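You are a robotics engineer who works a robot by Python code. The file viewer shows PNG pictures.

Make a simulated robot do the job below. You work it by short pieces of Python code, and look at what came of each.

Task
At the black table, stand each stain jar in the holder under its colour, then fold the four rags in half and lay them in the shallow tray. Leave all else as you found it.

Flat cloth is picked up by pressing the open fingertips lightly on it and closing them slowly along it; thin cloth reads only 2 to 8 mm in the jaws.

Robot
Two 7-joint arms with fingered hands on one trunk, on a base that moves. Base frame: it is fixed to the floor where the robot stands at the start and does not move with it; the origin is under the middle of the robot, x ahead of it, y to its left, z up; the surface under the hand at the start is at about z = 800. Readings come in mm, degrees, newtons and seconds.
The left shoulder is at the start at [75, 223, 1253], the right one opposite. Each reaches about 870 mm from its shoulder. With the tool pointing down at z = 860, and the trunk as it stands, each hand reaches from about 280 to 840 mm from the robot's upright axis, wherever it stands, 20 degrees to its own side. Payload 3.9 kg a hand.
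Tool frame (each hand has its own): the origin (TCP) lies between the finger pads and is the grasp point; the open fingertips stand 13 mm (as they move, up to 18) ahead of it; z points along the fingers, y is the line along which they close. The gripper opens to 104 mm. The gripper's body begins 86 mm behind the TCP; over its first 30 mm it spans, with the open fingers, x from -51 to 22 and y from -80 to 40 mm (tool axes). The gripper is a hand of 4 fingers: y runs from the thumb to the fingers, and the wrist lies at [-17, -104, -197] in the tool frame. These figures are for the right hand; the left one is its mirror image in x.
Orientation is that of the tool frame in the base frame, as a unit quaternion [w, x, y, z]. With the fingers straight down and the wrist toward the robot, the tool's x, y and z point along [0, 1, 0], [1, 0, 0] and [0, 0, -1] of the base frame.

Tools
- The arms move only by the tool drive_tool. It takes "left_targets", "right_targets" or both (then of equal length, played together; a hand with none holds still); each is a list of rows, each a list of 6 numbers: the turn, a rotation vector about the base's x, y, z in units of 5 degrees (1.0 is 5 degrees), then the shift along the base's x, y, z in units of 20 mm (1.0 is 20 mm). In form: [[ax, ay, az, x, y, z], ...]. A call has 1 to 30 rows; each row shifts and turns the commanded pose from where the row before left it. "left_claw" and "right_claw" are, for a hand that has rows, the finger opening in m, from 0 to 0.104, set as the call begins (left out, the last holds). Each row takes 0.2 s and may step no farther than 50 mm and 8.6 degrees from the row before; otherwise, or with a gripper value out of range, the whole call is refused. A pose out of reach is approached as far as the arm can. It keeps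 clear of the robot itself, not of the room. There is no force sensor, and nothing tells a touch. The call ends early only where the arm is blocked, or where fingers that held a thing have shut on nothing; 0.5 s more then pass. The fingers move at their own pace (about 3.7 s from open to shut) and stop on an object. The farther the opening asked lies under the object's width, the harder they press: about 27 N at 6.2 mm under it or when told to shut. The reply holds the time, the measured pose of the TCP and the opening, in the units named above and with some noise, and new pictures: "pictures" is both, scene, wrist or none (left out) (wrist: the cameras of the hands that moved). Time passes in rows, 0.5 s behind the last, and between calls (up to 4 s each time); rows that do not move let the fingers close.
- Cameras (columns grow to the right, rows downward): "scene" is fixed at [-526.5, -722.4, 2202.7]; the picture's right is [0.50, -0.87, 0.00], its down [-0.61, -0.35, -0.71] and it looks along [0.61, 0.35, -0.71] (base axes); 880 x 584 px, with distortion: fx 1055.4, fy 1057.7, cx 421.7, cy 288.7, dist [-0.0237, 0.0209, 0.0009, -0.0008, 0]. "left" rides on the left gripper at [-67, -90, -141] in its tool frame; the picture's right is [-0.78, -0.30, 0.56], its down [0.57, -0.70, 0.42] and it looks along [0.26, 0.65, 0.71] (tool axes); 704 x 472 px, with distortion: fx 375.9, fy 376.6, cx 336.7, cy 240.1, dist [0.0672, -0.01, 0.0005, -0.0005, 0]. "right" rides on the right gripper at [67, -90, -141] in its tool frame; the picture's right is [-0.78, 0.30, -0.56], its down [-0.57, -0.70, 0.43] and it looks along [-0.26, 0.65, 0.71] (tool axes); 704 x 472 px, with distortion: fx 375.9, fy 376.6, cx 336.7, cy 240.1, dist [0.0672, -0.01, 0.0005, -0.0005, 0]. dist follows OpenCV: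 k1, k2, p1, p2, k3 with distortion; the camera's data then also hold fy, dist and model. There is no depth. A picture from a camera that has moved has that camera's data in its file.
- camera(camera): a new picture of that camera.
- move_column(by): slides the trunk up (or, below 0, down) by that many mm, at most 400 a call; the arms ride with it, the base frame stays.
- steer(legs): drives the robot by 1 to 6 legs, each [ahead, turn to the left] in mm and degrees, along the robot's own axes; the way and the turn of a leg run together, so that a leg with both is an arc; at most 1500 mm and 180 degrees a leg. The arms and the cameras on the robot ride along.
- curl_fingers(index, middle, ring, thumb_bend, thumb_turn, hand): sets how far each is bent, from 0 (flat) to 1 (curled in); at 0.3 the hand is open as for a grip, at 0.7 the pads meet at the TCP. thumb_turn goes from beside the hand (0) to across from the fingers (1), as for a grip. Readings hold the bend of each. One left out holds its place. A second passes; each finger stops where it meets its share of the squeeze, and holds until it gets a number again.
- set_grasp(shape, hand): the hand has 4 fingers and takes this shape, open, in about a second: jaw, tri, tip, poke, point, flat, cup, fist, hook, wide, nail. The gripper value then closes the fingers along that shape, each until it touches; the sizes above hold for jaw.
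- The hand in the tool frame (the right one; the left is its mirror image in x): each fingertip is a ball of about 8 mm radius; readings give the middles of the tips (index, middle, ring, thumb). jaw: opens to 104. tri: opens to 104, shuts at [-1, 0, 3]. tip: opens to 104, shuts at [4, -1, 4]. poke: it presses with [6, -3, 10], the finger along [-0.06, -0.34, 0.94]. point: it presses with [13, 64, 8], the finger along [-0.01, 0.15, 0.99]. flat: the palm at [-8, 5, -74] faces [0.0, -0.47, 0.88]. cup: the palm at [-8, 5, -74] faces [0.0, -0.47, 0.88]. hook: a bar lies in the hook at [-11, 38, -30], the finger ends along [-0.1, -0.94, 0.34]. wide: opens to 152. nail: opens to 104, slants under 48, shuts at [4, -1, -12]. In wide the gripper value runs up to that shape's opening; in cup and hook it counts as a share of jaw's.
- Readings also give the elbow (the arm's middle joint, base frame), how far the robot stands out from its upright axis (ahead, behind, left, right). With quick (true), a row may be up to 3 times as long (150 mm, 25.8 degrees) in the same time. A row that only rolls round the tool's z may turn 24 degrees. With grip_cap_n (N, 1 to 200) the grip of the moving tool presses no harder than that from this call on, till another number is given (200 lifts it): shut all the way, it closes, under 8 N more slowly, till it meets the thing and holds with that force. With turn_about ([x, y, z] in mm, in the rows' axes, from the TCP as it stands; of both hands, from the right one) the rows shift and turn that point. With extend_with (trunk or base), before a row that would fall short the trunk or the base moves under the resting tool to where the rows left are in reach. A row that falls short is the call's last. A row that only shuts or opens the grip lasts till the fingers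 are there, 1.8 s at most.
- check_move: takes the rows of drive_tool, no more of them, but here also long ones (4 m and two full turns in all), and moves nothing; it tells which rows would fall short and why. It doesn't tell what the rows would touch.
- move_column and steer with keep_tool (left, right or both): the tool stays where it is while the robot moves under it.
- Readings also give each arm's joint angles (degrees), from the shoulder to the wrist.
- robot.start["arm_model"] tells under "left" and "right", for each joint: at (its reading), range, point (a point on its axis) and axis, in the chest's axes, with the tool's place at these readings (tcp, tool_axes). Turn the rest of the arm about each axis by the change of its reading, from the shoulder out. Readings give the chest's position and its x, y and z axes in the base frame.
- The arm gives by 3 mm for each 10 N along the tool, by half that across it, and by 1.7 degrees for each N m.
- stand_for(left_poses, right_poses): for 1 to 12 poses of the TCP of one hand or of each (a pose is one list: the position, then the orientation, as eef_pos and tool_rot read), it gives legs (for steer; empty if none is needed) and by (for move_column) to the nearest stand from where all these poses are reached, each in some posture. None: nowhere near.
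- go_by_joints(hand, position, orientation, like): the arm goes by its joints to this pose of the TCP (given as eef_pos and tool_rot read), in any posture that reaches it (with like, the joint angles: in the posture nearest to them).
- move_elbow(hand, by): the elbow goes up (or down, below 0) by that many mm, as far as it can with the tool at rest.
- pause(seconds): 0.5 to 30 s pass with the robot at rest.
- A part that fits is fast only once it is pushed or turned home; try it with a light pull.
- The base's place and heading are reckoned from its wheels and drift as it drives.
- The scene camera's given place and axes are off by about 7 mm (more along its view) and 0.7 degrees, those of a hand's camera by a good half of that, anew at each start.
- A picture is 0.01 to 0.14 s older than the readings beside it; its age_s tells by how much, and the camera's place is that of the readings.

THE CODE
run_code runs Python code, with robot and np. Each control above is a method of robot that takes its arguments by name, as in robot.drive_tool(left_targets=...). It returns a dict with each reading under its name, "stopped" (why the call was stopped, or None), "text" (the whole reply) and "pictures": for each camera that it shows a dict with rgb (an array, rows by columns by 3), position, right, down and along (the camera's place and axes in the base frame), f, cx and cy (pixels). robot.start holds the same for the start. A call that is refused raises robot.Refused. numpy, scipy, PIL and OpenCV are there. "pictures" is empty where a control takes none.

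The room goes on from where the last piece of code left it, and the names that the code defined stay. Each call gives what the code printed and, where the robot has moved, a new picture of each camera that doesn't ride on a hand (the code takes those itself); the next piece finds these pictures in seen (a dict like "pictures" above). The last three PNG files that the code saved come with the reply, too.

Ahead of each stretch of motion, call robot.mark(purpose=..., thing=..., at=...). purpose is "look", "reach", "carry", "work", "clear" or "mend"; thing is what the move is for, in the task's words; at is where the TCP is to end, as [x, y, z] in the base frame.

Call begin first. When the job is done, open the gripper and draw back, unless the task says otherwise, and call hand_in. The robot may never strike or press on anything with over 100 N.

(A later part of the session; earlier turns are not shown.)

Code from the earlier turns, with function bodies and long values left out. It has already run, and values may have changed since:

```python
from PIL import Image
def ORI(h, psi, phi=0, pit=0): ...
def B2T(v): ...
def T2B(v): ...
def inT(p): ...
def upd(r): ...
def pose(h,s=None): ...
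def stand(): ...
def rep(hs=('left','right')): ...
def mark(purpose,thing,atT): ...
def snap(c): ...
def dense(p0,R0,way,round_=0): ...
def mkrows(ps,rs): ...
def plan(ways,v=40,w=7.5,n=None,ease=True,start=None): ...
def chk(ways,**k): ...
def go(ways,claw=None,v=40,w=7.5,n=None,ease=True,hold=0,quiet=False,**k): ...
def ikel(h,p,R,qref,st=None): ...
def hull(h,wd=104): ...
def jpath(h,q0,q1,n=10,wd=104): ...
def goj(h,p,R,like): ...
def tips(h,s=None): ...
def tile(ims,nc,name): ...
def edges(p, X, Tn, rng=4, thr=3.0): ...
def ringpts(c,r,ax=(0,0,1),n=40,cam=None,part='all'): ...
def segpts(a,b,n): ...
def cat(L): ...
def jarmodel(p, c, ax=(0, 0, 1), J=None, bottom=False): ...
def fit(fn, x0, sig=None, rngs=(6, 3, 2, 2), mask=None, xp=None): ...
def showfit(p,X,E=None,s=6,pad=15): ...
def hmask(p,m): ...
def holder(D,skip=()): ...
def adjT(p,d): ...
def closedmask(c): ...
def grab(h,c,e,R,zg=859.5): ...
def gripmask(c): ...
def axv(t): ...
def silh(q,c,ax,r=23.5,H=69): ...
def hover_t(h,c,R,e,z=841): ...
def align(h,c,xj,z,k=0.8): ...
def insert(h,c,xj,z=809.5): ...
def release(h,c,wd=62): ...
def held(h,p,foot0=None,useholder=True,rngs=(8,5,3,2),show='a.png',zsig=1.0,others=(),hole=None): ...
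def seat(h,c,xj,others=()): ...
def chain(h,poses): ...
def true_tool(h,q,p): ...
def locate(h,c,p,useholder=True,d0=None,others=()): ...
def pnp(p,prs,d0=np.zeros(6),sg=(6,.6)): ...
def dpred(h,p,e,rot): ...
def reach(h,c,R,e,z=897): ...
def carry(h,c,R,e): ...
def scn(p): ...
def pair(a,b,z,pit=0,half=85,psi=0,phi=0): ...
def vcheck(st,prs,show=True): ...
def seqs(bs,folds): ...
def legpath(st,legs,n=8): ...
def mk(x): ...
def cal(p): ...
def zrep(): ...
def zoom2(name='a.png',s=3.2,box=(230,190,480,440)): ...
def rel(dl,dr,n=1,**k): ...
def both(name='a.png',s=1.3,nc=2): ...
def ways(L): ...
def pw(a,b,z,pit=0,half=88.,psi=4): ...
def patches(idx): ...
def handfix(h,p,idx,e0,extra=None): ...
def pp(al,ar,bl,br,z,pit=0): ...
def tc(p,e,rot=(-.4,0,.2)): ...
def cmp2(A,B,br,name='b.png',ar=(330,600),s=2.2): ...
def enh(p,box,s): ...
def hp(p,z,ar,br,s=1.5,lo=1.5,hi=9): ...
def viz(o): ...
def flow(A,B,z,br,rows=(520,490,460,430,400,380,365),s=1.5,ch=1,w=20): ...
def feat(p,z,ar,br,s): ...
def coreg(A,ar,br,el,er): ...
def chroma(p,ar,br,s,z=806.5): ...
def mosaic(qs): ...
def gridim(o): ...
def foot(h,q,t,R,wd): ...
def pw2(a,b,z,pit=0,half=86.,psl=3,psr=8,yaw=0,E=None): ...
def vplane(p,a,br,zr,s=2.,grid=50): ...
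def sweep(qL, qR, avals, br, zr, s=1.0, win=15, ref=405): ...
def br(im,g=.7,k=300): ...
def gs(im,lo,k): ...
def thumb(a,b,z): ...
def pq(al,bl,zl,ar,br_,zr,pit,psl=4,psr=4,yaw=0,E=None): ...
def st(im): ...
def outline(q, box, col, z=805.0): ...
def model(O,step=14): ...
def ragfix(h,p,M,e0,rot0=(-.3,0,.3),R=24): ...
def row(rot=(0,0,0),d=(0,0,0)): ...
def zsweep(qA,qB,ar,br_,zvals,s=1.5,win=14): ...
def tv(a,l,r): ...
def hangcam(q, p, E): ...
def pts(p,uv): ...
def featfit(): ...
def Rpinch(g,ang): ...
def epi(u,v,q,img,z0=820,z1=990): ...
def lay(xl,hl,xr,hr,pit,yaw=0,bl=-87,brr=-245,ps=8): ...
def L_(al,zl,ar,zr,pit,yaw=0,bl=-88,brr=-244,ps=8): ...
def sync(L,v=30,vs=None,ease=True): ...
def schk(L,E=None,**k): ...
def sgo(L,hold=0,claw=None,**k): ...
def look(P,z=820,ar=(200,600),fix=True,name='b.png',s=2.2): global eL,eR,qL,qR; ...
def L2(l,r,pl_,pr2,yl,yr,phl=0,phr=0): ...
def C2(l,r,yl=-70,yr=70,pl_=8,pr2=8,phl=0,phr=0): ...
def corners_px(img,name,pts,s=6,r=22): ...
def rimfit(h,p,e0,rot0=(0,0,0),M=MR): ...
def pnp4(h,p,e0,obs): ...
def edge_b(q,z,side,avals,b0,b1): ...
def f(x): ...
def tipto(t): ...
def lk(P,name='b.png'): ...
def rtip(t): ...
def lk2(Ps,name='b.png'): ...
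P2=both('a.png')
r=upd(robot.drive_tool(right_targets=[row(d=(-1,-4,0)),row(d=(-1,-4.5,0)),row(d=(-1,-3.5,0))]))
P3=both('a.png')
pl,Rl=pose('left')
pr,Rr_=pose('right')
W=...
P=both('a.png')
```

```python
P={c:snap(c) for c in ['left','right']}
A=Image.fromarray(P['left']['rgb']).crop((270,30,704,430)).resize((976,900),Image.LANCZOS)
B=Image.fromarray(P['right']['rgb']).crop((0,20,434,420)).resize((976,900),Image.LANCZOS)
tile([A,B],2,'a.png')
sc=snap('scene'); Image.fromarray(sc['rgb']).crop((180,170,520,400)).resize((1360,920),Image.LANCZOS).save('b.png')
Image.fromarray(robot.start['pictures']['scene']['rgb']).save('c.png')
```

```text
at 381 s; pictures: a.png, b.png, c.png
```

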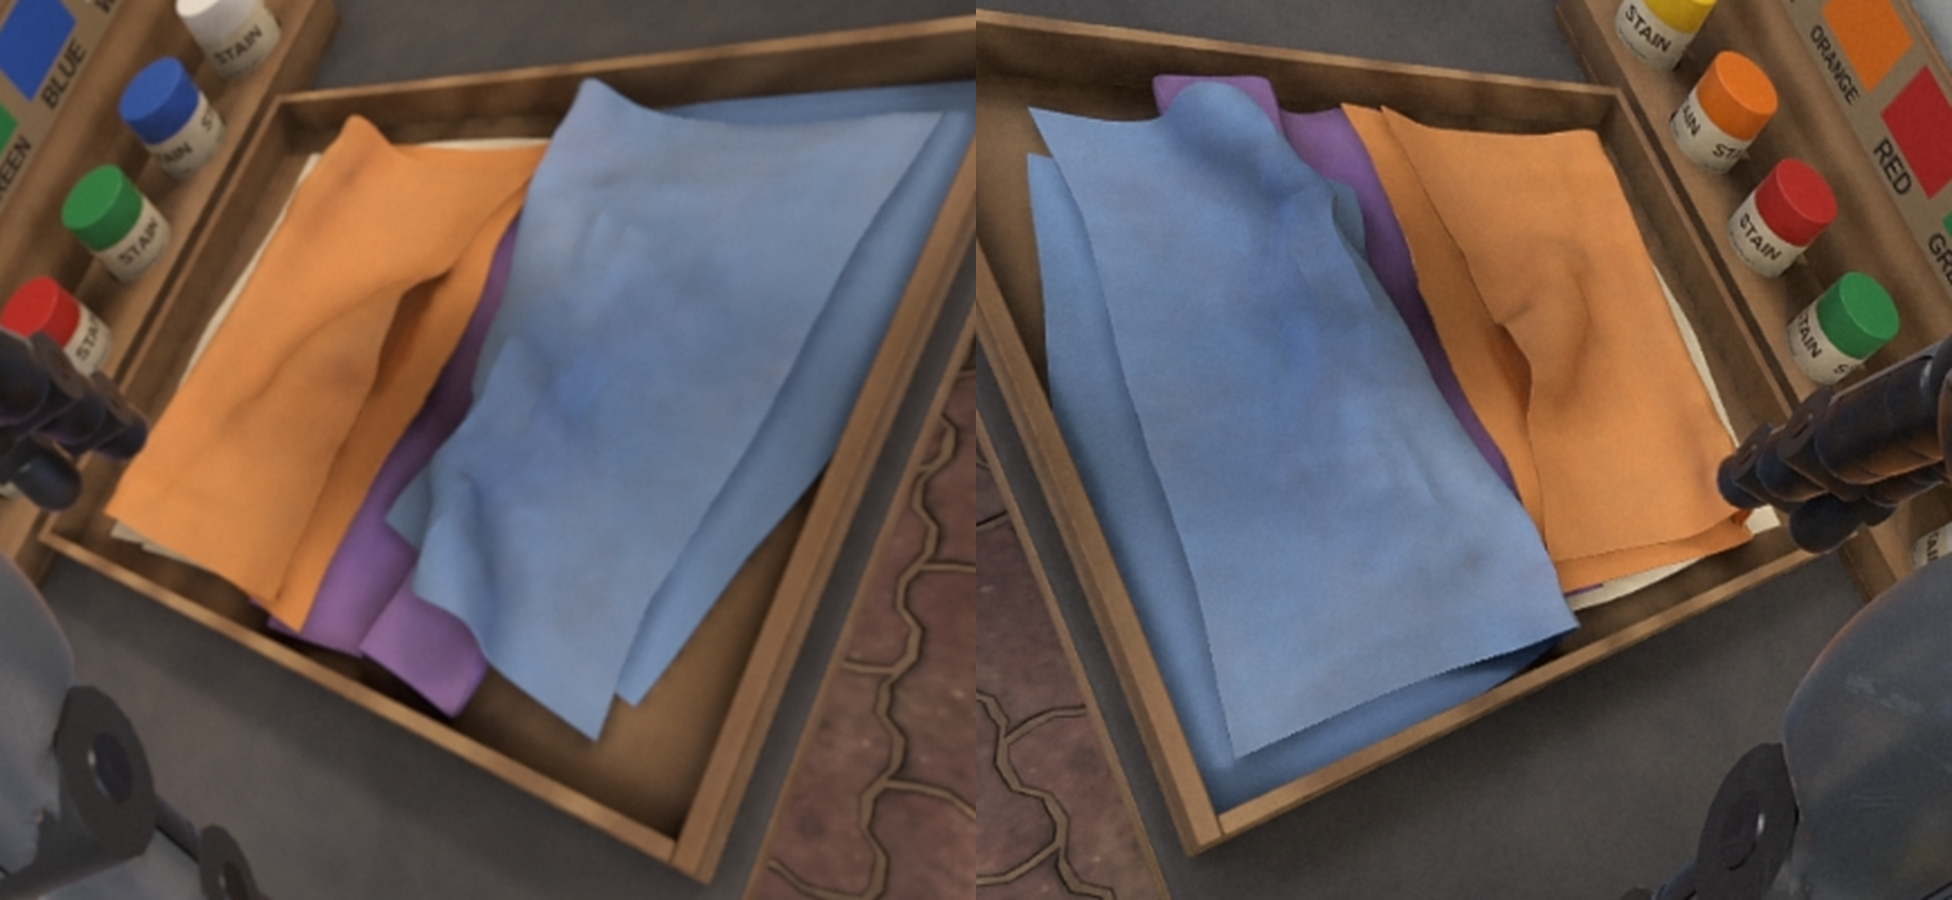

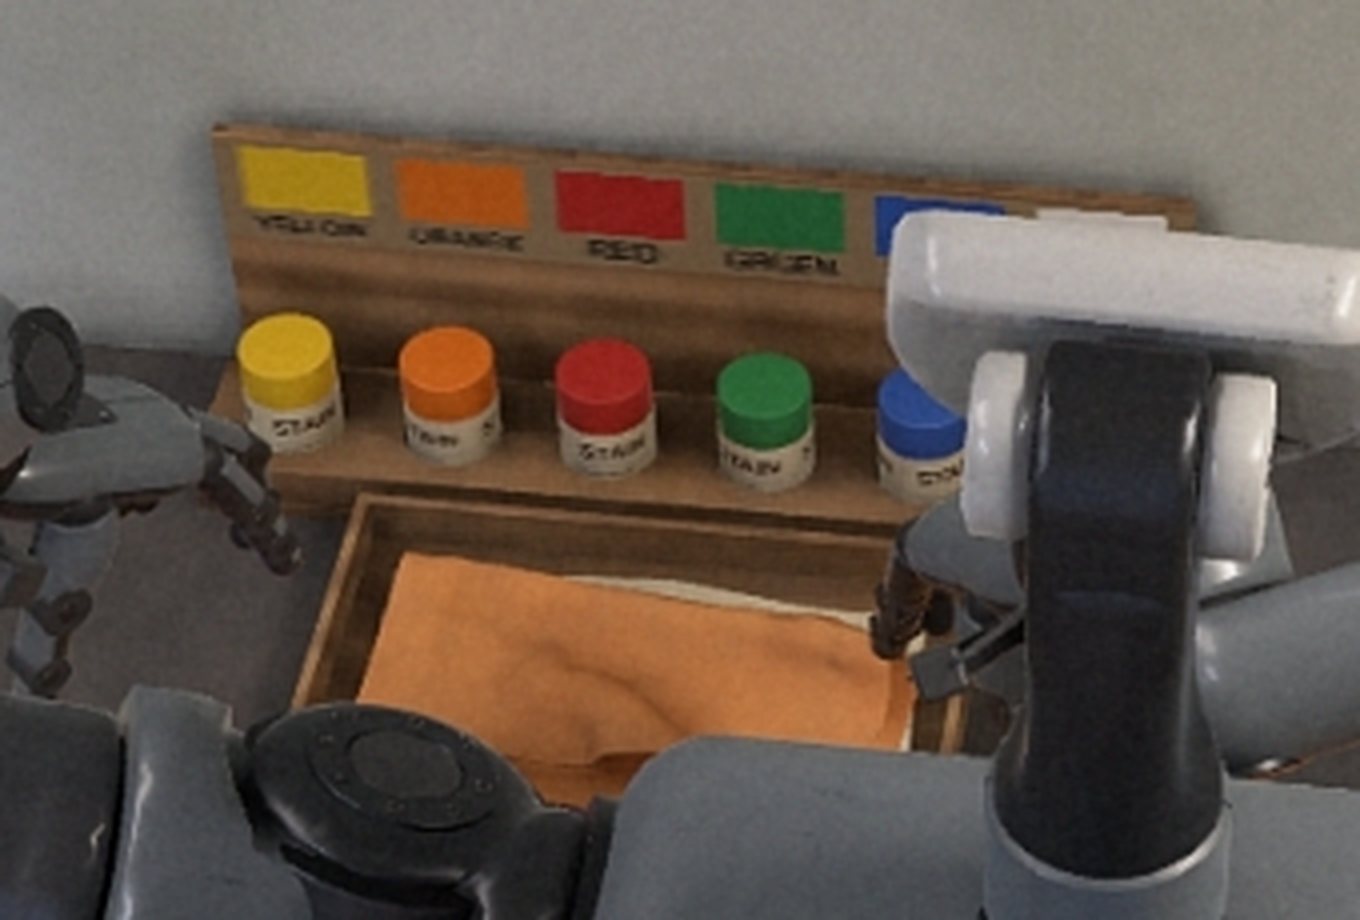

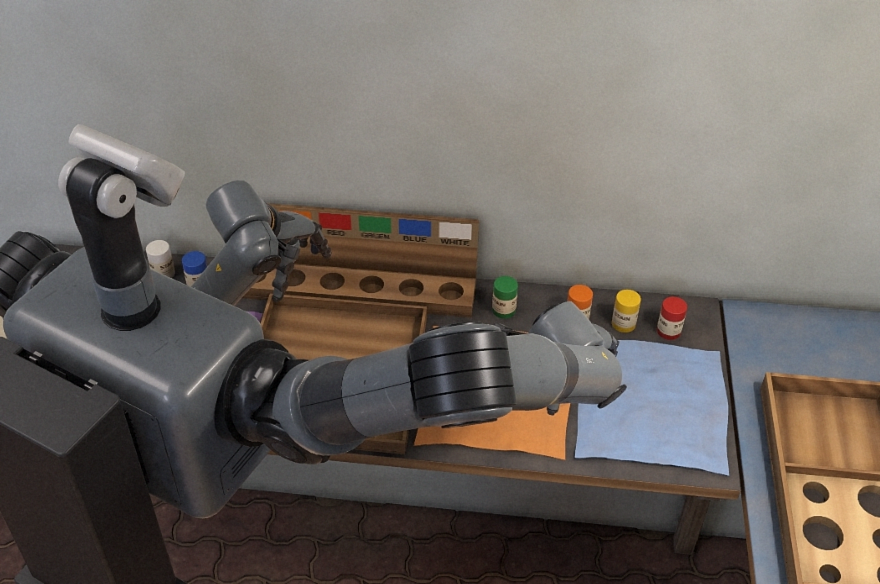

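Request:
hand_in()

```text
Handed in.
```

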